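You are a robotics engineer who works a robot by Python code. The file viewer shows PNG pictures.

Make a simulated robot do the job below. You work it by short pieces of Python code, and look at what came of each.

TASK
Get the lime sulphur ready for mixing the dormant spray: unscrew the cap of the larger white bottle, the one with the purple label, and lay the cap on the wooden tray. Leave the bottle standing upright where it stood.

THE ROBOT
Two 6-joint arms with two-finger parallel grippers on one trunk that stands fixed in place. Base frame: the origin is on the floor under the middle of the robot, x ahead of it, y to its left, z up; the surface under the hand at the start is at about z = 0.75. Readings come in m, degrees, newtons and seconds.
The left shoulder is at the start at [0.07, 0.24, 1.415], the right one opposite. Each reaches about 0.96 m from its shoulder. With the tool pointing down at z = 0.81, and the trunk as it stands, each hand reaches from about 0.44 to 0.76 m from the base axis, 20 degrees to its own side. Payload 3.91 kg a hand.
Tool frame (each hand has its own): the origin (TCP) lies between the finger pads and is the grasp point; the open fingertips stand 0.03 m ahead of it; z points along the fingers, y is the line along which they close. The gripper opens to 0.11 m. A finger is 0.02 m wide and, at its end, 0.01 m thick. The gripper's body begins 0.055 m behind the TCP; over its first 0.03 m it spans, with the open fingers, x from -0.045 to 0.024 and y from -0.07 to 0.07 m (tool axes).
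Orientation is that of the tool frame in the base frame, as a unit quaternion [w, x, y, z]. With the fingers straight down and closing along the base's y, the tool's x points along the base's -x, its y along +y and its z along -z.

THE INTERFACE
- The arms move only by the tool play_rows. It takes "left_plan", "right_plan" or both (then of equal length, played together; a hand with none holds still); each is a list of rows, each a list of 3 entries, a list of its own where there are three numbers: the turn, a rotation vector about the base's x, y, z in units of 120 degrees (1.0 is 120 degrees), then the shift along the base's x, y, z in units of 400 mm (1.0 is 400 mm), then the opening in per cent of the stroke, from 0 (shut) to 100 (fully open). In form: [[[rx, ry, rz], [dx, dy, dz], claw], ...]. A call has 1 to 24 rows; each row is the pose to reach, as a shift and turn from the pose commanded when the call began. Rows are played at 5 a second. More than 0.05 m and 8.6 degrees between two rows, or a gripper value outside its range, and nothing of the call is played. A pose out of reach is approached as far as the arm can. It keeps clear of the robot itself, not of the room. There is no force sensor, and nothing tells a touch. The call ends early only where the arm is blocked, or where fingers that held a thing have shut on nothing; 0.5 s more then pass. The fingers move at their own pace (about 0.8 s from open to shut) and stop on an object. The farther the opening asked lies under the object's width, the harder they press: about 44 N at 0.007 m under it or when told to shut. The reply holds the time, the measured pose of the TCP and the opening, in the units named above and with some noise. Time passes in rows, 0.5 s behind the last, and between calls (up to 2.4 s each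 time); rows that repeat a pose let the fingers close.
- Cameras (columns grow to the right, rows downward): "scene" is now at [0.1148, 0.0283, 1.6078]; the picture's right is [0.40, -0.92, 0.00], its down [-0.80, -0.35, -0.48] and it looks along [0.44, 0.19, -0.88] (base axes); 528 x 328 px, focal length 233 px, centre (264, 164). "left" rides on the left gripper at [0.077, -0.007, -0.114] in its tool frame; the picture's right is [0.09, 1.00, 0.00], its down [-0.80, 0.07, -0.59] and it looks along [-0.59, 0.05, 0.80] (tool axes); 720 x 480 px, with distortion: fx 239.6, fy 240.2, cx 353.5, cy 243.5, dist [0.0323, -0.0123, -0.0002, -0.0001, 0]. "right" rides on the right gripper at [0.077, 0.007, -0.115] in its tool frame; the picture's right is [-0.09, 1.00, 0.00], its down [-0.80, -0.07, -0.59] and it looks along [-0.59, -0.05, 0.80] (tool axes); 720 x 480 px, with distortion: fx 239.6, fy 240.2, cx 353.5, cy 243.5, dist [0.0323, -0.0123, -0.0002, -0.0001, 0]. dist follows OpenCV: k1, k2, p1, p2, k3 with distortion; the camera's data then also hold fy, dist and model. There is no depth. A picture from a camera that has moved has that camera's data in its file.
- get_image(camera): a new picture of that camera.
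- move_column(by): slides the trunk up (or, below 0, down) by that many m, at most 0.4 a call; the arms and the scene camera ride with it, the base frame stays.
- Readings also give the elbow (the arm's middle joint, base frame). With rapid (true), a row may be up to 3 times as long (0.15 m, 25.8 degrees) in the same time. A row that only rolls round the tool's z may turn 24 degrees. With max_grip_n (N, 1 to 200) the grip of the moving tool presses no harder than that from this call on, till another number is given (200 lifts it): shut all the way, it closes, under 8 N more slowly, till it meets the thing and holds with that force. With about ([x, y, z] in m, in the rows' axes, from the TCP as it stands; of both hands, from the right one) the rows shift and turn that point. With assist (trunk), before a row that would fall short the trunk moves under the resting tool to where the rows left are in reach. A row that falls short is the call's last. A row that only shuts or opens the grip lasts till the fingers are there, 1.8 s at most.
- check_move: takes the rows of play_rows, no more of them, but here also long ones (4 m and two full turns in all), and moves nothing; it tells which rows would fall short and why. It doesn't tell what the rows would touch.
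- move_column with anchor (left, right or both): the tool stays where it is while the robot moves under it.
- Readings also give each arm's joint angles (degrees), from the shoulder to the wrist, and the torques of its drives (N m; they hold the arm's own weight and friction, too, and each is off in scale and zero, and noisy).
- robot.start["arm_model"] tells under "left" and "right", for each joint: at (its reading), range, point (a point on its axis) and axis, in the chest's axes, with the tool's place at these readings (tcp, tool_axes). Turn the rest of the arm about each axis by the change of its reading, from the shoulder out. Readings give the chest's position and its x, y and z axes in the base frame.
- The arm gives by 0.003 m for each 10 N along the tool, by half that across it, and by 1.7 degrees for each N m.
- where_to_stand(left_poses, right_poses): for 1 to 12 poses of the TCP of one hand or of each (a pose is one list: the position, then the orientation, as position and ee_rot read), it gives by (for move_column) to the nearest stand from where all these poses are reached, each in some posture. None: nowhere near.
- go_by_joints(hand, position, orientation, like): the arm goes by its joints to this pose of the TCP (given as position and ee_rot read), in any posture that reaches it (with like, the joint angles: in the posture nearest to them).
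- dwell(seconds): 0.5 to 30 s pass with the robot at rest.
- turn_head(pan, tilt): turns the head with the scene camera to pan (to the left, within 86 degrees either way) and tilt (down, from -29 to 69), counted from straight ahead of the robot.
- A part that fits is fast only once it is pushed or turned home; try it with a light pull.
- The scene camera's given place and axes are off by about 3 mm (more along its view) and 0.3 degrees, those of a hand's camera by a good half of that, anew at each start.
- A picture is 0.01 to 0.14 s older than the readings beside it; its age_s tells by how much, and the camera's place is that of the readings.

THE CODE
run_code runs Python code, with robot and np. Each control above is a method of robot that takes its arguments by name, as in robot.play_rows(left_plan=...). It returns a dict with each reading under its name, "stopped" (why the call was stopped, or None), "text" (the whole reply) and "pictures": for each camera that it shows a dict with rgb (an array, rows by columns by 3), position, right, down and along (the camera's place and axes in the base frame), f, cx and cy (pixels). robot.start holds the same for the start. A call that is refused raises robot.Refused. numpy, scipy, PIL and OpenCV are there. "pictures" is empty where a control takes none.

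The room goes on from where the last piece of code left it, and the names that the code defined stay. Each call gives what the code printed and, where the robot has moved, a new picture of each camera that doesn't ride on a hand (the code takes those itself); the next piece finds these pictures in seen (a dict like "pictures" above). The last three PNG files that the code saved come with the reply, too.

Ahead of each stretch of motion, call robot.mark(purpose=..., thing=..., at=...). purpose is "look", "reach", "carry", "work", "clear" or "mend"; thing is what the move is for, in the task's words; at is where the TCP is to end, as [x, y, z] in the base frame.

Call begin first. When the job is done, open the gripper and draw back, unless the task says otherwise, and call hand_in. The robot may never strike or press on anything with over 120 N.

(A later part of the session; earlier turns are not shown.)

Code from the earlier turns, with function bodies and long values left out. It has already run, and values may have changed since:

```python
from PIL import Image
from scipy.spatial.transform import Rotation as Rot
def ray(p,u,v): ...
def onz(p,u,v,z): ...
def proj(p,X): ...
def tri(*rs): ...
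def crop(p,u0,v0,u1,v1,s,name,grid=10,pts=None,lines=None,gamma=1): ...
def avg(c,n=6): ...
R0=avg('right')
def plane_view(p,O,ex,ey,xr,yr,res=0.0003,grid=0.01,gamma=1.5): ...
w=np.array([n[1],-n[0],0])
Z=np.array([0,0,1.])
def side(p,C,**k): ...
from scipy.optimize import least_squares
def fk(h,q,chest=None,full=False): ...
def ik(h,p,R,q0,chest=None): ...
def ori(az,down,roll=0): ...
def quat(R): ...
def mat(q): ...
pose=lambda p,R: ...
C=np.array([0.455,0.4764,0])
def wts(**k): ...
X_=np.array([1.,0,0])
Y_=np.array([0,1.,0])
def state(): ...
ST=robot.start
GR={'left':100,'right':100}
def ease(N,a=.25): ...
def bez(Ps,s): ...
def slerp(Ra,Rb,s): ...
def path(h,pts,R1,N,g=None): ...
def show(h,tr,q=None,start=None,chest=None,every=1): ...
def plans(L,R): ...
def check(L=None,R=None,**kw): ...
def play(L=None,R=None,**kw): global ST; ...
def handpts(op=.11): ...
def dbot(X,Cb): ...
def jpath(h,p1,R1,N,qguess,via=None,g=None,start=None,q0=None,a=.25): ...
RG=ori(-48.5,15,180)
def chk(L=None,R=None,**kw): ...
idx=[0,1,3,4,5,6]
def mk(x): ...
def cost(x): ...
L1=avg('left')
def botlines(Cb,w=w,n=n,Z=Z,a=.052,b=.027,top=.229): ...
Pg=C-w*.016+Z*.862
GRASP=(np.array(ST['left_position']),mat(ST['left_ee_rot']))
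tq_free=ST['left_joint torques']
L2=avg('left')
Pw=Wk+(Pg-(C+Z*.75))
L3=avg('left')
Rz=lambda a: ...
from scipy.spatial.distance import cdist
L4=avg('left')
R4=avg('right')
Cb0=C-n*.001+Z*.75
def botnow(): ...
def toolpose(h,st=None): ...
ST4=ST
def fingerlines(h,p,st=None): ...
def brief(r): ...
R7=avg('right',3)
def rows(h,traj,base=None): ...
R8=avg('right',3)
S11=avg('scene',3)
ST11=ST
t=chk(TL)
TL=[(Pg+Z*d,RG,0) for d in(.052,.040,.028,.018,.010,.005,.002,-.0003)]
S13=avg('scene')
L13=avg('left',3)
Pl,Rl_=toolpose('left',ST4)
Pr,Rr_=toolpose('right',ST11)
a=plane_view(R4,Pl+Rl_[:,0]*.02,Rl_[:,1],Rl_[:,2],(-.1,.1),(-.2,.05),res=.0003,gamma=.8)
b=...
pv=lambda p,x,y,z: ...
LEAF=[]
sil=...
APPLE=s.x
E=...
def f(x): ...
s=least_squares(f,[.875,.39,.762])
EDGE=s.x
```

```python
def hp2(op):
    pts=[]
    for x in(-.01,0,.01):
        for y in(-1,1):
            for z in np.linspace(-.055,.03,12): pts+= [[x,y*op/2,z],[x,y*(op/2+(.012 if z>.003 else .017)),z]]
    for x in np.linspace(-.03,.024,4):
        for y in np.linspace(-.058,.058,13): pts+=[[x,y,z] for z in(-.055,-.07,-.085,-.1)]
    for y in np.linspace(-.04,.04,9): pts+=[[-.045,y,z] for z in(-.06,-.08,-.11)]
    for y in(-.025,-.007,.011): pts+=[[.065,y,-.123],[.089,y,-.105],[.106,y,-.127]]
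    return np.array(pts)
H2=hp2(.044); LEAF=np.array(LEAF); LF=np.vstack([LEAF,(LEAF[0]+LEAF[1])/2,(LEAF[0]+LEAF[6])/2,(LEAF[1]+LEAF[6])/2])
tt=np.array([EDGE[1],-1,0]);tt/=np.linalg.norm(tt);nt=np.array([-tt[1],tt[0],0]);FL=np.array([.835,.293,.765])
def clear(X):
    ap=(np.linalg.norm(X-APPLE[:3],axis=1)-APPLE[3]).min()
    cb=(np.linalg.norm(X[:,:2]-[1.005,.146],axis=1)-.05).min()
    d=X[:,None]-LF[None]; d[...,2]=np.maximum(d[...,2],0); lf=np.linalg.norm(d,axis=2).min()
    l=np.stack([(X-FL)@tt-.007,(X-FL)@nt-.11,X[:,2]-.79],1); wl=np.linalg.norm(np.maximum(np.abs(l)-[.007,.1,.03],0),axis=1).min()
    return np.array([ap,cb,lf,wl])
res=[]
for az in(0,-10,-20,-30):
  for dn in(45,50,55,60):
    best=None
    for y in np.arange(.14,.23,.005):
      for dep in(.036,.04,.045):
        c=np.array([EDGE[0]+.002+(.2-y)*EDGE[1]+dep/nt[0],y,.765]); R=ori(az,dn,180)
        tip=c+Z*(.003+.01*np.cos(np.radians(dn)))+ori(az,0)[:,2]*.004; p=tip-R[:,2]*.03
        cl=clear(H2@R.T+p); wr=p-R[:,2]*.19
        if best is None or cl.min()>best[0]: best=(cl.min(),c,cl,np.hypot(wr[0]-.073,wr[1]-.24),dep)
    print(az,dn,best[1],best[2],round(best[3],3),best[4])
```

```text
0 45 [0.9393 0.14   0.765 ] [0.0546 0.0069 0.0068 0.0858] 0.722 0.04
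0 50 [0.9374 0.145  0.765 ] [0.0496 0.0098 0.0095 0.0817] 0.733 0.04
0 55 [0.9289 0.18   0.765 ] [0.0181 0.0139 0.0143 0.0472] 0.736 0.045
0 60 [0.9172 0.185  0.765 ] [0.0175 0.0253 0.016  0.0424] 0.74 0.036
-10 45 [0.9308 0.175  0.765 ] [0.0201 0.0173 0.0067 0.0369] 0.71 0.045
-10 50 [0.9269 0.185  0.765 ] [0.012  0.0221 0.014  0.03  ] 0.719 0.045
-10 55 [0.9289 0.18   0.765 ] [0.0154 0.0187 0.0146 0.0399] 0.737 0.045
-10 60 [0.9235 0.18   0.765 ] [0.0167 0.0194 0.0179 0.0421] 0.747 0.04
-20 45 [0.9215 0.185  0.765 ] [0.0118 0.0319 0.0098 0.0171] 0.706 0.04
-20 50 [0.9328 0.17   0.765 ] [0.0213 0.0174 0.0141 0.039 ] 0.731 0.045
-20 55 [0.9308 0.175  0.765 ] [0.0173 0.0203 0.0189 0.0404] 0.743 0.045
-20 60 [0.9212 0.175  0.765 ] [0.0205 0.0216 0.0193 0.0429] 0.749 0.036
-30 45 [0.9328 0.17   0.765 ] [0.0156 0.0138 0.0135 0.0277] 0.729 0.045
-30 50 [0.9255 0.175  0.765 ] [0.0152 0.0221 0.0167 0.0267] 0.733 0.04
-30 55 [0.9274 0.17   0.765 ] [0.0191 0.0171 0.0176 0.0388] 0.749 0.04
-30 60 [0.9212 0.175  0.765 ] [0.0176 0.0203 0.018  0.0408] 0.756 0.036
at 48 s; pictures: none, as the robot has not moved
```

```python
AZ,DN=-17,55
RP=ori(AZ,DN,180); fw=ori(AZ,0)[:,2]
ctray=np.array([.927,.175,.765])
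offL=Z*(.0035+.01*np.cos(np.radians(DN)))+fw*.0035-RP[:,2]*.03   # left TCP from the centre of the cap's flat face
CAPTOP=.012
chest=np.array(ST['chest position'])
qT,e=ik('left',ctray+offL,RP,[60,0,0,25,10,-60,160],chest-Z*.3); print('tray',qT,e)
qLpre=np.array([-15,47,0,75,140,-55,70.]); qRn=np.array(ST['right_joint angles'])
def left_from_right(pR,RR,sg,captop=None):
    Req=np.stack([np.cross(sg*fw,Z),sg*fw,Z],1); D=RR@Req.T
    c=pR+RR@(np.array([0,0,CAPTOP]) if captop is None else captop)
    return c+D@offL,D@RP
for sg in(1,-1):
  for q70 in(-120,-30,60):
    def f(x):
        qr=np.zeros(7);ql=np.zeros(7);qr[idx]=x[:6];ql[idx]=x[6:]
        pR,RR=fk('right',qr,chest);pL,RL=fk('left',ql,chest)
        p,R=left_from_right(pR,RR,sg); W=np.array([1,1,0,.8,.4,.5,.25])
        return np.r_[(p-pL)*2e4,Rot.from_matrix(R@RL.T).as_rotvec()*4e3,(qr-qRn)*W*1.2,(ql-(.35*qLpre+.65*qT))*W,30*max(0,-16-qr[1]),30*max(0,-8-ql[1]),30*max(0,abs(qr[5])-105),30*max(0,abs(ql[5])-105),30*max(0,30-qr[3]),30*max(0,30-ql[3]),3000*max(0,1.15-pR[2])]
    s=least_squares(f,[55,-12,50,-100,-80,q70,45,0,50,60,-70,130])
    qr=np.zeros(7);qr[idx]=s.x[:6];pR,RR=fk('right',qr,chest);pL,RL=left_from_right(pR,RR,sg)
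    print(sg,round(s.cost),s.x.round(0),pR,RR[:,2],RL[:,2],RL[:,0])
    res.append((s.cost,sg,s.x))
```

```text
tray [ 64.3682  -2.427    0.      28.164    8.9048 -59.0023 162.6317] 4.1316772965058674e-15
1 30031 [-89. -16.  30. -81.  56. -55. -75.   7.  30.  57. -96. 224.] [-0.6636  0.1365  1.1471] [-0.1792  0.9032 -0.39  ] [-0.4124 -0.803   0.4304] [-0.9014  0.428  -0.0653]
1 6021 [  47.  -13.   30. -203.  -87.   -1.   64.   -8.   54.   49. -105.  133.] [ 0.7573 -0.0207  1.2417] [0.2058 0.2844 0.9364] [-0.0386 -0.7748 -0.631 ] [ 0.3037 -0.6107  0.7313]
1 6021 [  47.  -13.   30. -203.  -87.   -1.   64.   -8.   54.   49. -105.  133.] [ 0.7573 -0.0207  1.2417] [0.2058 0.2844 0.9364] [-0.0387 -0.7748 -0.631 ] [ 0.3036 -0.6107  0.7314]
-1 6334 [  46.  -16.   30. -200.  -78. -155.   65.   -8.   53.   38. -105.  158.] [0.7745 0.0077 1.2299] [0.3657 0.2382 0.8998] [ 0.0542 -0.6459 -0.7615] [ 0.7151 -0.5072  0.4811]
-1 3165 [  69.  -16.   41.   20. -105.  -49.   31.   -8.   61.  -45.   52.   23.] [0.7772 0.0346 1.2378] [-0.0179  0.4257 -0.9047] [ 0.5516 -0.5269  0.6467] [ 0.7566 -0.0103 -0.6538]
-1 6915 [ 45. -16.  49. -58.  53.  44.  67.   4.  40.  74. -97. 158.] [0.7995 0.0728 1.2736] [0.4373 0.6723 0.5974] [ 0.0259 -0.9446 -0.3272] [ 0.7993 -0.1769  0.5742]
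at 48 s; pictures: none, as the robot has not moved
```

```python
res=[]
for sg in(1,-1):
  for q70 in(-120,-30,60):
    def f(x):
        qr=np.zeros(7);ql=np.zeros(7);qr[idx]=x[:6];ql[idx]=x[6:]
        pR,RR=fk('right',qr,chest);pL,RL=fk('left',ql,chest)
        p,R=left_from_right(pR,RR,sg); W=np.array([1,1,0,.8,.4,.5,.25])
        return np.r_[(p-pL)*2e4,Rot.from_matrix(R@RL.T).as_rotvec()*4e3,(qr-qRn)*W*1.2,(ql-(.35*qLpre+.65*qT))*W,30*max(0,-16-qr[1]),30*max(0,-8-ql[1]),30*max(0,abs(qr[5]+65)-40),30*max(0,abs(ql[5]+65)-35),30*max(0,30-qr[3]),30*max(0,30-ql[3]),3000*max(0,1.15-pR[2])]
    s=least_squares(f,[55,-12,50,90,-70,q70,45,0,50,90,-60,90])
    qr=np.zeros(7);qr[idx]=s.x[:6];pR,RR=fk('right',qr,chest);pL,RL=left_from_right(pR,RR,sg)
    print(sg,round(s.cost),s.x.round(0),pR,'zR',RR[:,2].round(2),'xR',RR[:,0].round(2),'zL',RL[:,2].round(2),'xL',RL[:,0].round(2))
    res.append((s.cost,sg,s.x))
```

```text
1 1760 [  63.  -16.   43.   68. -105.  -31.   41.    6.   54.  135.  -95.   42.] [0.7017 0.1183 1.2796] zR [-0.37  0.88 -0.3 ] xR [-0.58 -0.47 -0.66] zL [-0.11 -0.76  0.64] xL [-0.8   0.45  0.39]
1 1760 [  63.  -16.   43.   68. -105.  -31.   41.    6.   54.  135.  -95.   42.] [0.7017 0.1183 1.2796] zR [-0.37  0.88 -0.3 ] xR [-0.58 -0.47 -0.66] zL [-0.11 -0.76  0.64] xL [-0.8   0.45  0.39]
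1 1760 [  63.  -16.   43.   68. -105.  -31.   41.    6.   54.  135.  -95.   42.] [0.7017 0.1183 1.2796] zR [-0.37  0.88 -0.3 ] xR [-0.58 -0.47 -0.66] zL [-0.11 -0.76  0.64] xL [-0.8   0.45  0.39]
-1 975 [ 64. -16.  49.  28. -93. -44.  40.  -0.  51. 126. -65. 206.] [0.7921 0.0645 1.2352] zR [ 0.14  0.63 -0.76] xR [-0.4  -0.67 -0.63] zL [ 0.4  -0.74  0.54] xL [ 0.82  0.04 -0.56]
-1 975 [ 64. -16.  49.  28. -93. -44.  40.  -0.  51. 126. -65. 206.] [0.7921 0.0645 1.2352] zR [ 0.14  0.63 -0.76] xR [-0.4  -0.67 -0.63] zL [ 0.4  -0.74  0.54] xL [ 0.82  0.04 -0.56]
-1 2271 [  64.  -16.   41.   41. -105.   23.   38.    7.   63.  103.  -82.  -69.] [0.7362 0.084  1.2169] zR [-0.22  0.69 -0.69] xR [-0.98 -0.13  0.18] zL [ 0.16 -0.97  0.17] xL [-0.15 -0.19 -0.97]
at 48 s; pictures: none, as the robot has not moved
```

```python
res=[]
for sg in(1,-1):
  for q70 in(-120,-60,90):
    def f(x):
        qr=np.zeros(7);ql=np.zeros(7);qr[idx]=x[:6];ql[idx]=x[6:]
        pR,RR=fk('right',qr,chest);pL,RL=fk('left',ql,chest)
        p,R=left_from_right(pR,RR,sg); W=np.array([1,1,0,.8,.4,.5,.25])
        return np.r_[(p-pL)*2e4,Rot.from_matrix(R@RL.T).as_rotvec()*4e3,(qr-qRn)*W*1.2,(ql-(.35*qLpre+.65*qT))*W,30*max(0,-16-qr[1]),30*max(0,-8-ql[1]),30*max(0,abs(qr[5]+65)-40),30*max(0,abs(ql[5]+65)-35),30*max(0,30-qr[3]),30*max(0,30-ql[3]),3000*max(0,1.15-pR[2]),30*max(0,ql[6]-158)]
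    s=least_squares(f,[55,-12,50,70,-70,q70,45,0,50,80,-60,155])
    qr=np.zeros(7);qr[idx]=s.x[:6];pR,RR=fk('right',qr,chest);pL,RL=left_from_right(pR,RR,sg)
    print(sg,round(s.cost),s.x.round(0),pR,'zR',RR[:,2].round(2),'xR',RR[:,0].round(2),'zL',RL[:,2].round(2),'xL',RL[:,0].round(2))
    res.append((s.cost,sg,s.x))
```

```text
1 2988 [  63.  -16.   52.   29.  -94. -261.   40.   -5.   46.  147.  -67.  158.] [0.7894 0.0638 1.2581] zR [ 0.17  0.65 -0.74] xR [-0.26  0.76  0.6 ] zL [ 0.41 -0.48  0.78] xL [ 0.87  0.45 -0.18]
1 1760 [  63.  -16.   43.   68. -105.  -31.   41.    6.   54.  135.  -95.   42.] [0.7017 0.1183 1.2796] zR [-0.37  0.88 -0.3 ] xR [-0.58 -0.47 -0.66] zL [-0.11 -0.76  0.64] xL [-0.8   0.45  0.39]
1 1760 [  63.  -16.   43.   68. -105.  -31.   41.    6.   54.  135.  -95.   42.] [0.7017 0.1183 1.2796] zR [-0.37  0.88 -0.3 ] xR [-0.58 -0.47 -0.66] zL [-0.11 -0.76  0.64] xL [-0.8   0.45  0.39]
-1 1168 [ 64. -16.  50.  36. -91. -84.  39.  -2.  50. 143. -65. 158.] [0.7913 0.0823 1.2652] zR [ 0.15  0.73 -0.66] xR [ 0.32 -0.67 -0.67] zL [ 0.41 -0.54  0.74] xL [ 0.85  0.51 -0.1 ]
-1 1168 [ 64. -16.  50.  36. -91. -84.  39.  -2.  50. 143. -65. 158.] [0.7913 0.0823 1.2652] zR [ 0.15  0.73 -0.66] xR [ 0.32 -0.67 -0.67] zL [ 0.41 -0.54  0.74] xL [ 0.85  0.51 -0.1 ]
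-1 2271 [  64.  -16.   41.   41. -105.   23.   38.    7.   63.  103.  -82.  -69.] [0.7362 0.084  1.2169] zR [-0.22  0.69 -0.69] xR [-0.98 -0.13  0.18] zL [ 0.16 -0.97  0.17] xL [-0.15 -0.19 -0.97]
at 48 s; pictures: none, as the robot has not moved
```

```python
_,SG,x=min(res,key=lambda r:r[0])
qrH=np.zeros(7);qrH[idx]=x[:6];qlH=np.zeros(7);qlH[idx]=x[6:]
pRH,RRH=fk('right',qrH,chest);RRH=Rot.from_matrix(RRH).as_matrix();pLH,RLH=left_from_right(pRH,RRH,SG)
Pd=Pg-Z*.0017; Pup=Pg-w*.035+Z*.20
TA=[(Pd,RG,0),(Pd,RG,80)]+[(bez([Pd,Pg-w*.04+Z*.015,Pup-Z*.08,Pup],s),RG,80) for s in ease(10)]
qa_=show('left',TA,every=2); check(TA)
print([float(round(dbot(hp2(.088)@R.T+p,Cb0),3)) for p,R,g in TA])
pLpre=pLH-RLH[:,2]*.065
TB=jpath('left',pLpre,RLH,20,qlH,g=55,start=(Pup,RG),q0=qa_,via=[(qa_+qlH)/2+np.array([3,0,0,14,-3,0,0])],a=.2)
show('left',TB,q=qa_,start=(Pup,RG),every=2)
q=qa_
for p,R,g in TB:
    q,_=ik('left',p,R,q,chest); J=fk('left',q,chest,True)[2]
    fa=np.linspace(J[3],J[5],15)
    print(round(dbot(hp2(.088)@R.T+p,Cb0),3),round(dbot(fa,Cb0)-.06,3),round(fa[:,2].min(),2),end=' | ')
print(); print('hand-hand at handover',cdist(hp2(.033)@RLH.T+pLH,hp2(.033)@RRH.T+pRH).min())
```

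```text
0 [0.444 0.488 0.86 ] d0.001 a0.0 [ -9.  40.  61. 133. -65.  64.] g0 
2 [0.442 0.492 0.863] d0.005 a0.0 [ -9.  40.  62. 134. -65.  64.] g80 
4 [0.429 0.505 0.889] d0.019 a0.0 [-14.  44.  66. 139. -63.  64.] g80 
6 [0.423 0.513 0.937] d0.027 a0.0 [-20.  51.  75. 146. -58.  65.] g80 
8 [0.421 0.515 0.998] d0.031 a0.0 [-29.  62.  85. 160. -52.  62.] g80 
9 [0.421 0.515 1.029] d0.031 a0.0 [-35.  70.  89. 172. -49.  57.] g80 BAD
10 [0.421 0.515 1.053] d0.024 a0.0 [-43.  79.  92. 188. -48.  46.] g80 BAD
11 [0.421 0.515 1.062] d0.009 a0.0 [-50.  87.  93. 203. -50.  36.] g80 BAD
left hand would fall short: row 10, 11, 12 (row 10: joint 4 at its end (1 is at the shoulder); short by 0.022 m and 0.0 degrees; the last pose is in reach with the trunk moved by -0.65 m; with assist the robot looks for a place from which the rows are in reach)
[0.01, 0.01, 0.014, 0.015, 0.015, 0.015, 0.015, 0.023, 0.023, 0.037, 0.058, 0.066]
0 [0.423 0.516 1.065] d0.003 a1.2 [-49.  86.  93. 202. -50.  37.] g1 BAD
1 [0.428 0.518 1.071] d0.009 a3.5 [-46.  83.  92. 200. -50.  41.] g2 BAD
2 [0.435 0.521 1.079] d0.011 a5.2 [-42.  79.  92. 197. -51.  47.] g5 BAD
3 [0.445 0.523 1.087] d0.012 a6.1 [-36.  74.  90. 193. -52.  54.] g8 BAD
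4 [0.456 0.522 1.091] d0.012 a6.3 [-31.  69.  89. 189. -53.  61.] g11 BAD
5 [0.469 0.519 1.094] d0.013 a6.4 [-26.  64.  87. 186. -54.  68.] g15 BAD
6 [0.484 0.513 1.095] d0.016 a6.5 [-20.  59.  85. 182. -55.  75.] g18 BAD
7 [0.501 0.504 1.095] d0.020 a6.7 [-15.  53.  83. 179. -56.  82.] g21 BAD
8 [0.521 0.491 1.095] d0.023 a6.9 [-10.  48.  81. 175. -57.  89.] g24 BAD
9 [0.543 0.475 1.094] d0.028 a7.1 [ -5.  43.  79. 172. -59.  97.] g28 BAD
10 [0.568 0.454 1.095] d0.032 a7.4 [ -0.  38.  76. 169. -60. 104.] g31 BAD
11 [0.594 0.43  1.097] d0.036 a7.7 [  5.  33.  73. 165. -61. 111.] g34 BAD
12 [0.622 0.4   1.101] d0.041 a8.0 [ 10.  28.  70. 162. -62. 118.] g37 
14 [0.678 0.327 1.118] d0.049 a8.7 [ 19.  18.  64. 156. -65. 132.] g44 
16 [0.729 0.235 1.148] d0.056 a9.2 [ 28.   8.  56. 150. -68. 146.] g50 
18 [0.756 0.16  1.178] d0.035 a5.5 [ 34.   2.  51. 146. -70. 156.] g54 
19 [0.759 0.149 1.182] d0.012 a2.0 [ 35.   1.  50. 145. -70. 157.] g55 
0.068 0.19 1.11 | 0.076 0.19 1.11 | 0.087 0.187 1.1 | 0.098 0.179 1.1 | 0.094 0.167 1.09 | 0.082 0.151 1.07 | 0.068 0.13 1.06 | 0.057 0.105 1.05 | 0.046 0.075 1.03 | 0.032 0.043 1.02 | 0.03 0.007 1.01 | 0.047 -0.022 1.0 | 0.084 -0.039 1.0 | 0.125 -0.035 1.0 | 0.168 -0.009 1.0 | 0.215 0.035 1.0 | 0.265 0.081 1.02 | 0.308 0.122 1.03 | 0.337 0.148 1.04 | 0.348 0.158 1.04 | 
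hand-hand at handover 0.0073691798053199045
at 48 s; pictures: scene
```

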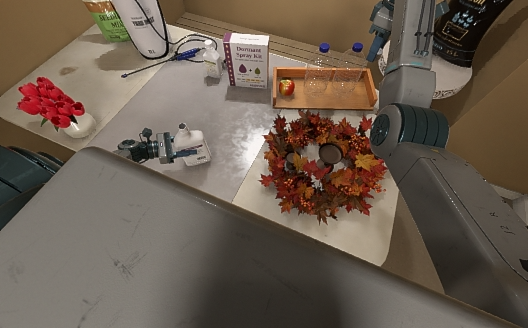

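```python
sg=SG
def f2(x):
    qr=np.zeros(7);qr[idx]=x[:6]
    return np.r_[f(x),3000*max(0,1.32-fk('right',qr,chest)[0][2]),30*max(0,x[9]-130)]
x=least_squares(f2,x).x; print(x.round(0))
qrH=np.zeros(7);qrH[idx]=x[:6];qlH=np.zeros(7);qlH[idx]=x[6:]
pRH,RRH=fk('right',qrH,chest);RRH=Rot.from_matrix(RRH).as_matrix();pLH,RLH=left_from_right(pRH,RRH,SG)
print(pRH,RRH[:,2],pLH,RLH[:,2])
pLpre=pLH-RLH[:,2]*.065
Pup=Pg-w*.03+Z*.115
TA=[(Pd,RG,0),(Pd,RG,85)]+[(bez([Pd,Pg-w*.035+Z*.015,Pup-Z*.05,Pup],s),RG,85) for s in ease(7)]
qa=show('left',TA,every=2); check(TA)
print([float(round(dbot(hp2(.093)@R.T+p,Cb0),3)) for p,R,g in TA])
qb,_=ik('left',pLpre,RLH,qlH,chest); H3=hp2(.09)
def clr(q):
    p,R,J=fk('left',q,chest,True)
    return dbot(H3@R.T+p,Cb0),min(dbot(np.linspace(J[3],J[5],15),Cb0)-.06,dbot(np.linspace(J[5],p-R[:,2]*.1,4),Cb0)-.04)
def cost(x):
    Q=[qa,*mk(x),qb]; r=[]
    for s in np.linspace(0.03,.97,24):
        q=bez(Q,s); a,b=clr(q); r+=[1500*max(0,min(.07,.025+.25*s)-a),1500*max(0,.07-b),3*max(0,q[4]-158),3*max(0,q[5]+30)]
    return np.r_[x*np.tile([1,1,1,.5,.5,.3],2)*.3,r]
s=least_squares(cost,np.array([3,3,10,-5,1,1,5,5,10,-5,1,1.]),diff_step=1e-2); print(s.x)
g0=GR['left'];GR['left']=85
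TB=jpath('left',pLpre,RLH,24,qlH,g=58,start=(Pup,RG),q0=qa,via=mk(s.x),a=.2);GR['left']=g0
show('left',TB,q=qa,start=(Pup,RG))
print([np.round(clr(bez([qa,*mk(s.x),qb],t)),3).tolist() for t in ease(24,.2)])
check([TA[-1]]+TB[1:])
```

```text
[ 64. -14.  51.  52. -84. -91.  44.   1.  56. 130. -64. 158.]
[0.7982 0.0856 1.32  ] [ 0.1737  0.8917 -0.4179] [0.7943 0.1255 1.2939] [ 0.3524 -0.6921  0.63  ]
0 [0.444 0.488 0.86 ] d0.001 a0.0 [ -9.  40.  61. 133. -65.  64.] g0 
2 [0.44  0.494 0.865] d0.008 a0.0 [-10.  41.  62. 135. -65.  63.] g85 
4 [0.427 0.508 0.896] d0.020 a0.0 [-15.  45.  68. 140. -63.  64.] g85 
6 [0.424 0.511 0.942] d0.024 a0.0 [-20.  52.  76. 147. -58.  66.] g85 
8 [0.425 0.511 0.977] d0.011 a0.0 [-25.  58.  82. 153. -54.  65.] g85 
every row is in reach
[0.01, 0.01, 0.017, 0.017, 0.018, 0.017, 0.018, 0.026, 0.026]
[ -8.0641  33.2034  25.8302  22.1582 -22.359   -7.1348  11.993    1.9877   9.0937 -22.1843   2.4293   7.0759]
0 [0.427 0.508 0.984] d0.008 a1.1 [-25.  58.  82. 154. -54.  66.] g85 
1 [0.435 0.501 1.004] d0.022 a3.0 [-24.  59.  83. 155. -56.  67.] g84 
2 [0.444 0.49  1.031] d0.031 a4.2 [-22.  60.  85. 156. -58.  70.] g83 
3 [0.455 0.478 1.06 ] d0.033 a4.5 [-19.  61.  86. 156. -61.  74.] g82 
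4 [0.465 0.467 1.086] d0.030 a4.1 [-17.  61.  87. 156. -63.  78.] g81 
5 [0.476 0.458 1.108] d0.026 a3.4 [-13.  60.  88. 156. -65.  82.] g79 
6 [0.488 0.451 1.125] d0.022 a2.9 [-10.  59.  88. 155. -66.  87.] g78 
7 [0.502 0.444 1.139] d0.021 a2.7 [ -7.  57.  88. 153. -67.  91.] g77 
8 [0.518 0.437 1.15 ] d0.020 a2.7 [ -3.  54.  87. 151. -68.  96.] g75 
9 [0.536 0.43  1.159] d0.021 a3.0 [  1.  52.  86. 149. -68. 101.] g74 
10 [0.556 0.421 1.166] d0.023 a3.4 [  5.  48.  84. 146. -68. 106.] g73 
11 [0.578 0.411 1.172] d0.025 a3.9 [  9.  45.  83. 144. -68. 111.] g71 
12 [0.601 0.398 1.178] d0.027 a4.4 [ 12.  41.  81. 141. -68. 116.] g70 
13 [0.626 0.383 1.184] d0.030 a4.8 [ 16.  37.  78. 139. -67. 121.] g69 
14 [0.651 0.364 1.191] d0.032 a5.3 [ 20.  33.  76. 136. -67. 126.] g68 
15 [0.675 0.342 1.198] d0.034 a5.7 [ 23.  29.  74. 134. -66. 131.] g66 
16 [0.699 0.317 1.206] d0.035 a6.1 [ 27.  25.  71. 133. -66. 135.] g65 
17 [0.72  0.29  1.215] d0.036 a6.5 [ 30.  20.  68. 132. -66. 140.] g64 
18 [0.738 0.261 1.224] d0.036 a6.9 [ 33.  17.  66. 131. -66. 144.] g62 
19 [0.752 0.231 1.234] d0.034 a7.1 [ 35.  13.  63. 131. -66. 148.] g61 
20 [0.762 0.205 1.242] d0.029 a6.8 [ 37.  10.  61. 132. -66. 152.] g60 
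21 [0.768 0.186 1.248] d0.021 a5.6 [ 38.   7.  59. 133. -67. 155.] g59 
22 [0.771 0.174 1.252] d0.012 a3.7 [ 39.   6.  57. 134. -67. 156.] g58 
23 [0.771 0.17  1.253] d0.004 a1.3 [ 39.   5.  57. 134. -67. 157.] g58 
[[0.024, 0.077], [0.025, 0.077], [0.039, 0.075], [0.058, 0.079], [0.066, 0.087], [0.081, 0.097], [0.096, 0.106], [0.108, 0.115], [0.117, 0.123], [0.124, 0.123], [0.129, 0.118], [0.134, 0.109], [0.143, 0.098], [0.157, 0.088], [0.176, 0.078], [0.201, 0.072], [0.23, 0.071], [0.261, 0.075], [0.292, 0.086], [0.323, 0.104], [0.348, 0.122], [0.365, 0.138], [0.375, 0.147], [0.378, 0.15]]
every row is in reach
at 48 s; pictures: scene
```

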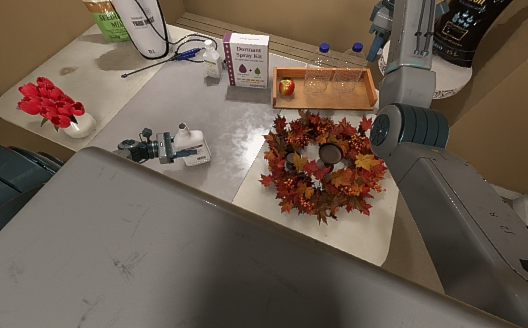

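```python
robot.mark(purpose='clear',thing='larger white bottle with the purple label',at=Pup.tolist())
play(TA)
S14=avg('scene');L14=avg('left',3)
crop(L14,0,0,720,480,2,'a.png',grid=50,lines=[proj(L14,l) for l in botlines(Cb0)])
crop(S14,130,95,225,180,12,'b.png',gamma=1.5,lines=[proj(S14,l) for l in botlines(C+Z*.751)])
TRB=jpath('right',pRH,RRH,20,qrH); TRB=TRB+[TRB[-1]]*4
show('right',TRB,every=3); check(TB,TRB)
print([round(float(cdist(hp2(.07)@a[1].T+a[0],hp2(.033)@b[1].T+b[0]).min()),3) for a,b in zip(TB,TRB)])
```

```text
t: 51.7
left_position: [0.4226, 0.5109, 0.9782]
left_ee_rot: [0.251, 0.723, -0.324, 0.556]
left_opening: 0.0935
left_joint angles: [-26.1, 58.9, 0.0, 83.0, 155.5, -52.8, 63.9]
left_joint torques: [3.19, 19.16, -1.49, 2.46, 0.48, -0.47, 0.4]
left_elbow: [-0.0045, 0.5913, 1.2165]
right_position: [0.7636, -0.0249, 1.2108]
right_ee_rot: [-0.001, -0.596, 0.803, 0.002]
right_opening: 0.0321
right_joint angles: [65.8, -18.4, 0.0, 47.5, -7.9, -114.2, -59.4]
right_joint torques: [30.18, -4.24, -1.54, 9.87, -0.83, 0.52, 0.21]
right_elbow: [0.4319, -0.1091, 1.2738]
left joints allow a turn about the tool's z of: [230.0, -100.0]
trunk travel left (down, up): [-0.91, 0.03]
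chest position: [0.0038, 0.003, 1.4152]
chest axes: [[1.0, 0.0, -0.0027], [0.0, 1.0, -0.0022], [0.0027, 0.0022, 1.0]]
head pan, tilt: [23.5, 60.9]
left err mm [-1.9195  0.048   1.2   ] deg [-0.2434 -0.0122  0.1055]
right err mm [-1.4  0.8  2.8] deg [0.1161 0.2284 0.1668]
0 [ 0.766 -0.024  1.208] d0.001 a0.8 [  66.  -18.   45.   -7. -112.  -59.] g0 
3 [ 0.773 -0.006  1.21 ] d0.009 a4.3 [  66.  -18.   46.    0. -108.  -63.] g0 
6 [0.782 0.02  1.22 ] d0.010 a4.8 [  66.  -17.   47.   11. -103.  -69.] g0 
9 [0.789 0.044 1.238] d0.011 a4.7 [ 65. -16.  48.  22. -98. -75.] g0 
12 [0.793 0.064 1.263] d0.011 a4.6 [ 65. -15.  49.  33. -93. -81.] g0 
15 [0.797 0.079 1.294] d0.012 a4.4 [ 64. -14.  50.  44. -88. -87.] g0 
18 [0.798 0.085 1.318] d0.006 a2.0 [ 64. -14.  51.  52. -84. -91.] g0 
21 [0.798 0.086 1.32 ] d0.000 a0.0 [ 64. -14.  51.  52. -84. -92.] g0 
23 [0.798 0.086 1.32 ] d0.000 a0.0 [ 64. -14.  51.  52. -84. -92.] g0 
every row is in reach
[0.597, 0.58, 0.557, 0.532, 0.506, 0.483, 0.461, 0.44, 0.42, 0.399, 0.377, 0.353, 0.327, 0.299, 0.267, 0.235, 0.202, 0.169, 0.136, 0.105, 0.079, 0.061, 0.051, 0.048]
at 52 s; pictures: scene, a.png, b.png
```

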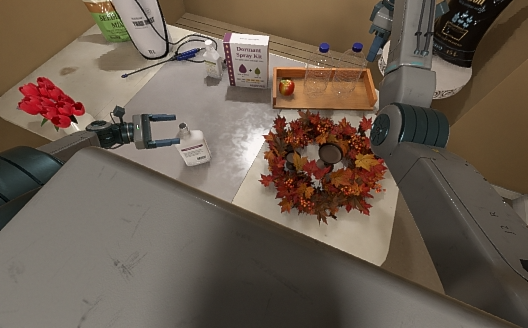

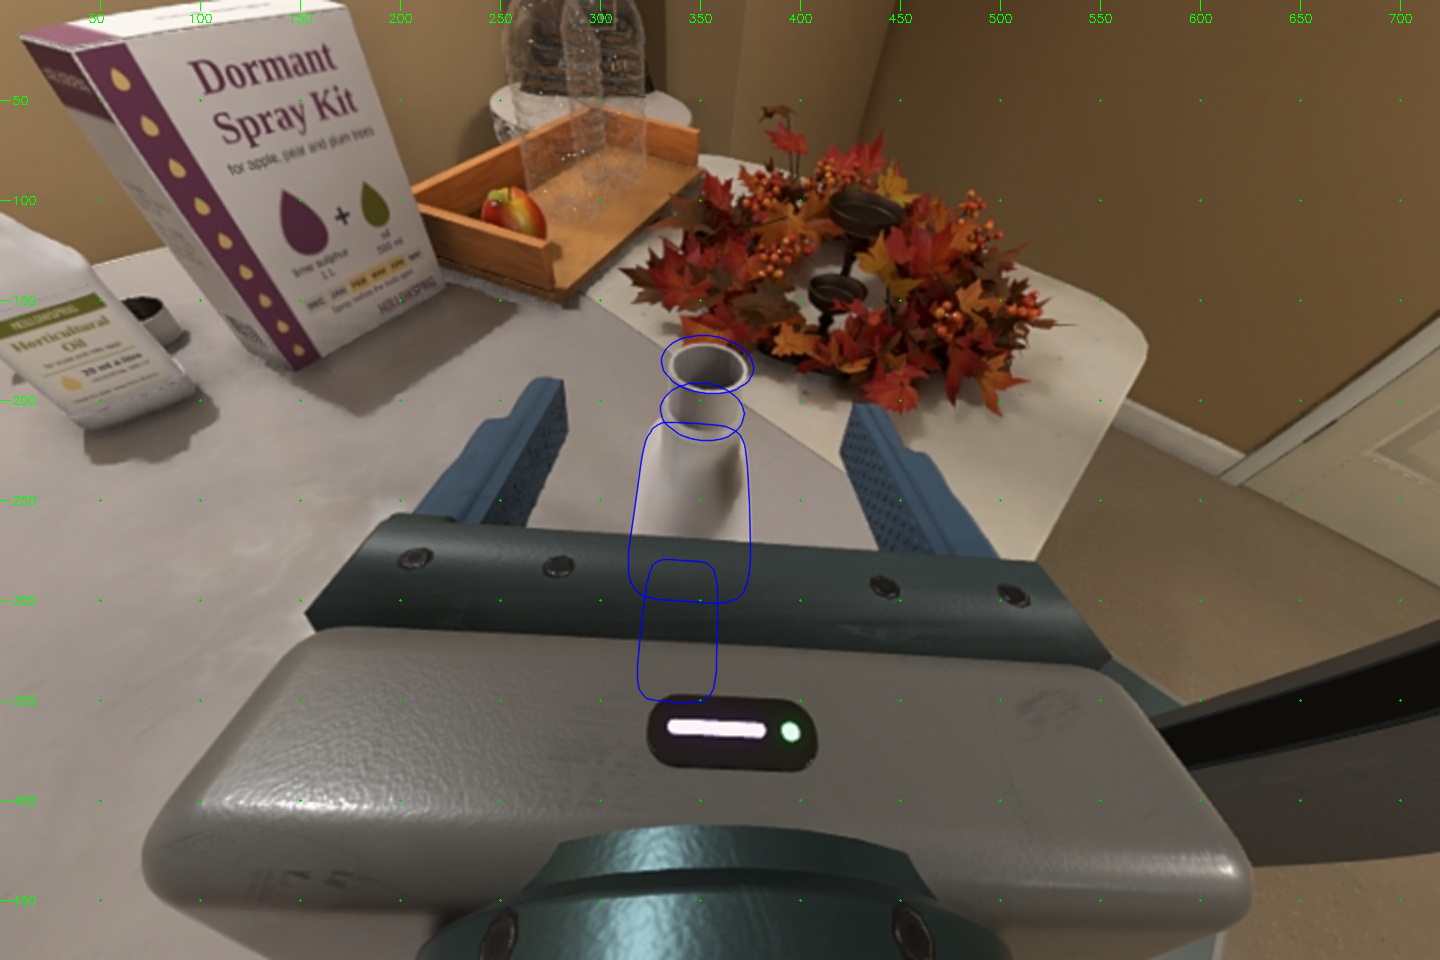

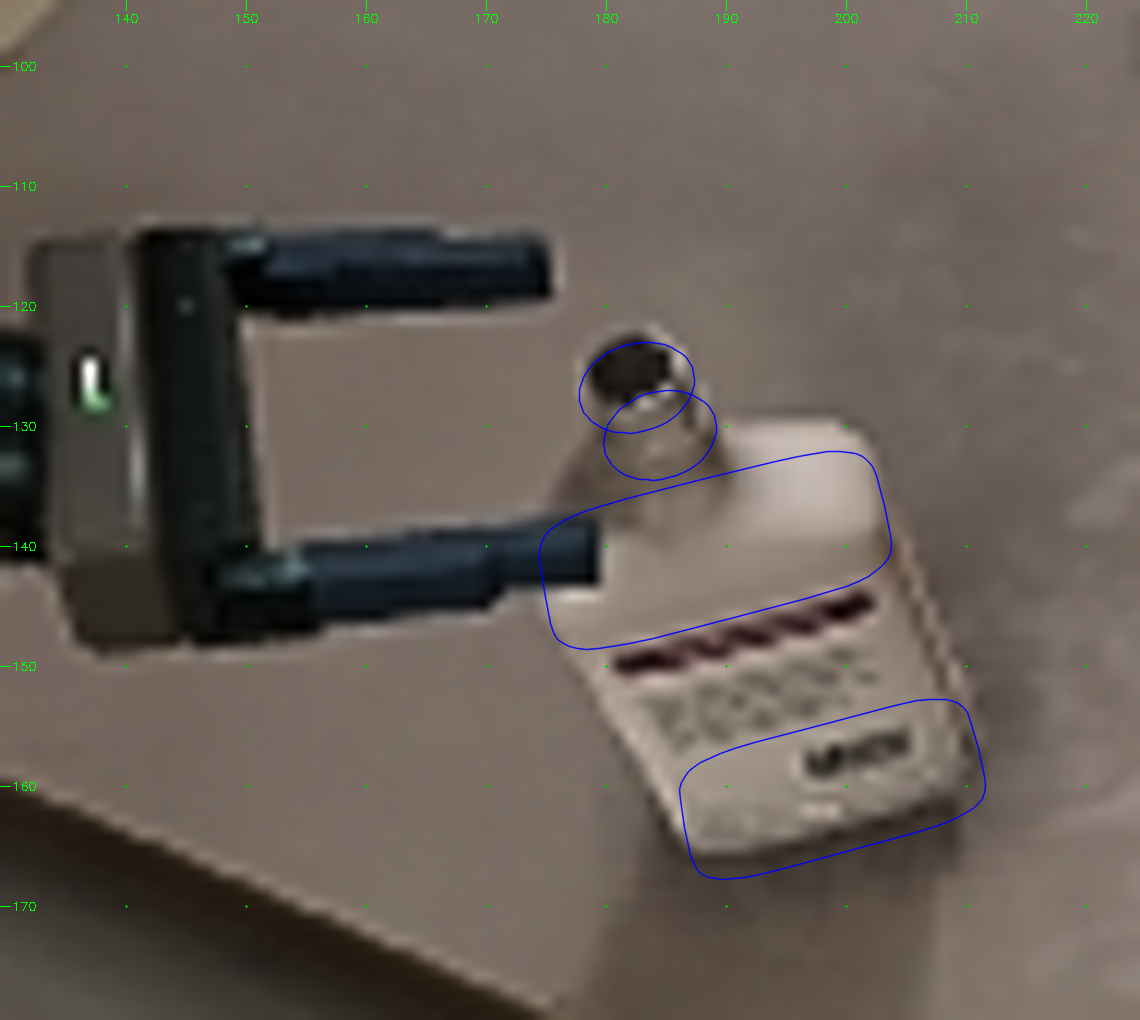

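```python
robot.mark(purpose='reach',thing='cap of the larger white bottle',at=pLH.tolist())
play(TB,TRB)
S15=avg('scene');L15=avg('left');R15=avg('right');ST15=ST
def caplines(c,R,r=.0167,h=.021):
    t=np.linspace(0,2*np.pi,49)
    return [c+np.outer(np.cos(t)*r,R[:,0])+np.outer(np.sin(t)*r,R[:,1])+R[:,2]*z for z in(0,h)]
Pr,Rr_=toolpose('right'); cc=Pr+Rr_[:,2]*CAPTOP
crop(L15,270,100,450,280,7,'a.png',lines=fingerlines('left',L15)+fingerlines('right',L15)+[proj(L15,l) for l in caplines(cc,Rr_)])
crop(R15,250,80,450,280,6,'b.png',lines=fingerlines('left',R15)+fingerlines('right',R15)+[proj(R15,l) for l in caplines(cc,Rr_)])
crop(S15,250,0,400,100,8,'c.png')
check([(pLH,RLH,50),(pLH,RLH,0)])
```

```text
t: 57.5
left_position: [0.7689, 0.1694, 1.2536]
left_ee_rot: [0.849, 0.426, 0.054, 0.308]
left_opening: 0.0634
left_joint angles: [38.4, 5.7, 0.0, 59.5, 133.9, -66.4, 157.8]
left_joint torques: [22.8, 2.61, -1.22, 7.98, 0.54, -0.18, 0.29]
left_elbow: [0.3402, 0.2808, 1.1071]
right_position: [0.7962, 0.0856, 1.3215]
right_ee_rot: [-0.498, 0.699, -0.468, -0.211]
right_opening: 0.0321
right_joint angles: [63.3, -14.0, 0.0, 54.0, 51.9, -85.1, -90.0]
right_joint torques: [29.62, -4.21, -1.17, 10.3, 0.02, 0.99, 0.05]
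right_elbow: [0.436, -0.14, 1.2559]
left joints allow a turn about the tool's z of: [330.0, -10.0]
right joints allow a turn about the tool's z of: [260.0, -80.0]
trunk travel left (down, up): [-0.91, 0.03]
chest position: [0.0058, 0.0016, 1.4154]
chest axes: [[1.0, -0.0001, -0.0042], [0.0, 1.0, -0.0007], [0.0042, 0.0007, 1.0]]
head pan, tilt: [23.5, 60.9]
left err mm [-2.5058 -1.0964  0.6044] deg [-0.0888 -0.0333  0.1677]
right err mm [-1.9786  0.0201  1.5395] deg [0.2225 0.2079 0.0701]
every row is in reach
at 58 s; pictures: scene, a.png, b.png, c.png
```

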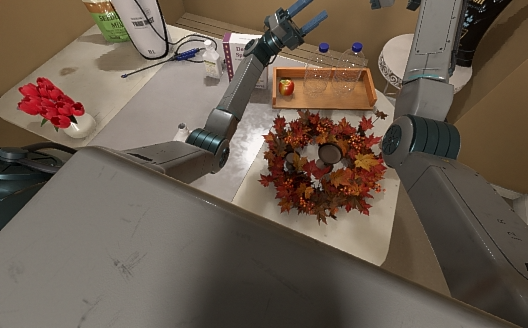

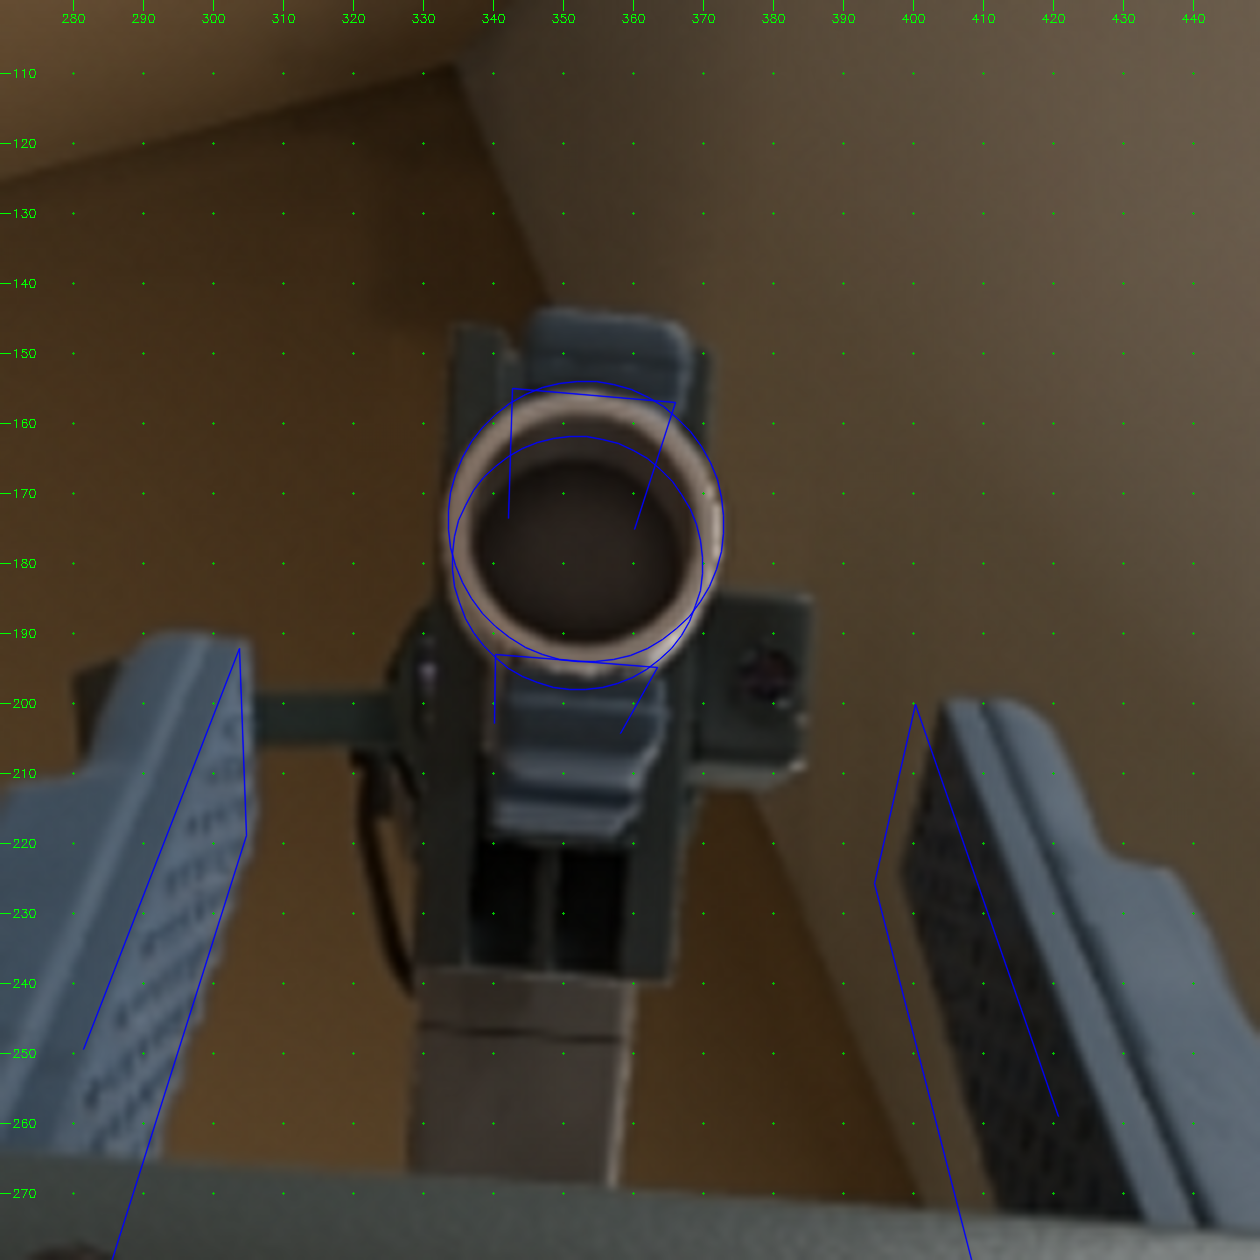

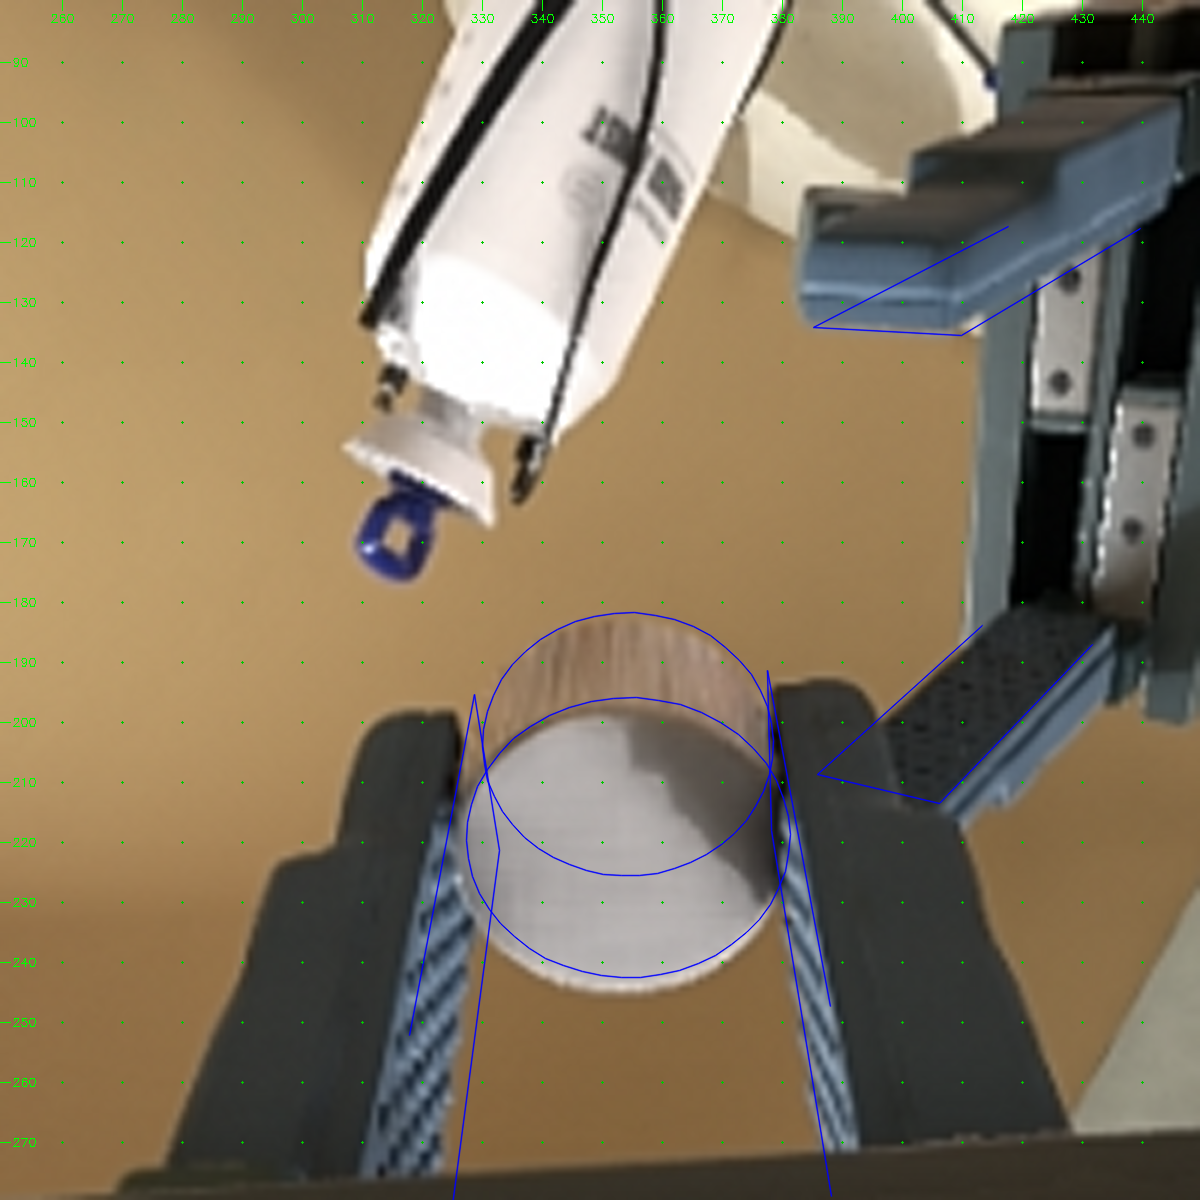

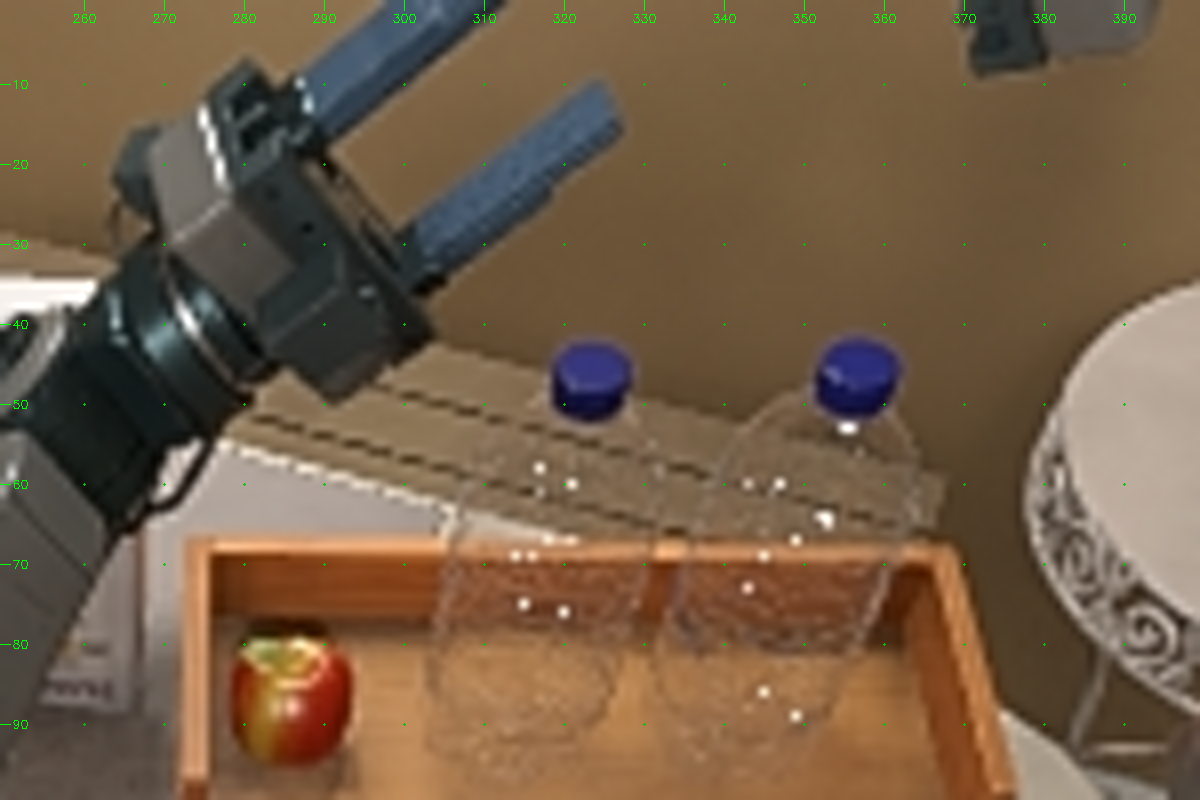

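```python
pLH2=pLH+np.array([.0005,.001,.001])-RLH[:,1]*.001
T=path('left',[pLH2],RLH,7,g=44)
robot.mark(purpose='reach',thing='cap of the larger white bottle',at=pLH2.tolist())
play(T)
L16=avg('left');R16=avg('right');ST16=ST
Pr,Rr_=toolpose('right'); cc=Pr+Rr_[:,2]*CAPTOP; Pl,Rl_=toolpose('left')
print('cap face in left tool',Rl_.T@(cc-Pl),'wanted',RP.T@(-offL),'axis',Rl_.T@Rr_[:,2],RP.T@Z)
crop(L16,270,120,450,280,7,'a.png',gamma=.7,lines=fingerlines('left',L16)+[proj(L16,l) for l in caplines(cc,Rr_)])
crop(R16,280,120,440,280,7,'b.png',gamma=.8,lines=fingerlines('left',R16)+[proj(R16,l) for l in caplines(cc,Rr_)])
```

```text
t: 59.3
left_position: [0.7935, 0.1249, 1.2942]
left_ee_rot: [0.85, 0.425, 0.055, 0.307]
left_opening: 0.0488
left_joint angles: [43.1, 1.5, 0.0, 57.9, 129.9, -62.9, 159.0]
left_joint torques: [25.16, -0.23, -1.52, 8.07, 0.45, -0.04, 0.31]
left_elbow: [0.3654, 0.2512, 1.1292]
right_position: [0.7978, 0.0853, 1.3204]
right_ee_rot: [-0.498, 0.699, -0.468, -0.211]
right_opening: 0.0321
right_joint angles: [63.5, -14.0, 0.0, 53.6, 52.0, -85.0, -90.1]
right_joint torques: [29.79, -5.31, -0.7, 10.95, -0.01, 1.02, 0.16]
right_elbow: [0.4364, -0.1399, 1.2529]
left joints allow a turn about the tool's z of: [330.0, -10.0]
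trunk travel left (down, up): [-0.91, 0.03]
chest position: [0.006, 0.0013, 1.4154]
chest axes: [[1.0, 0.0, -0.0043], [0.0, 1.0, -0.0005], [0.0043, 0.0005, 1.0]]
head pan, tilt: [23.5, 60.9]
left err mm [-1.7891 -1.1651  0.0145] deg [-0.2763  0.0716  0.0902]
right err mm [-0.3786 -0.2799  0.4395] deg [0.2225 0.2079 0.0701]
cap face in left tool [-0.0077  0.      0.0356] wanted [-0.0082 -0.      0.0356] axis [ 0.5763  0.0075 -0.8172] [ 0.5736  0.     -0.8192]
at 59 s; pictures: scene, a.png, b.png
```

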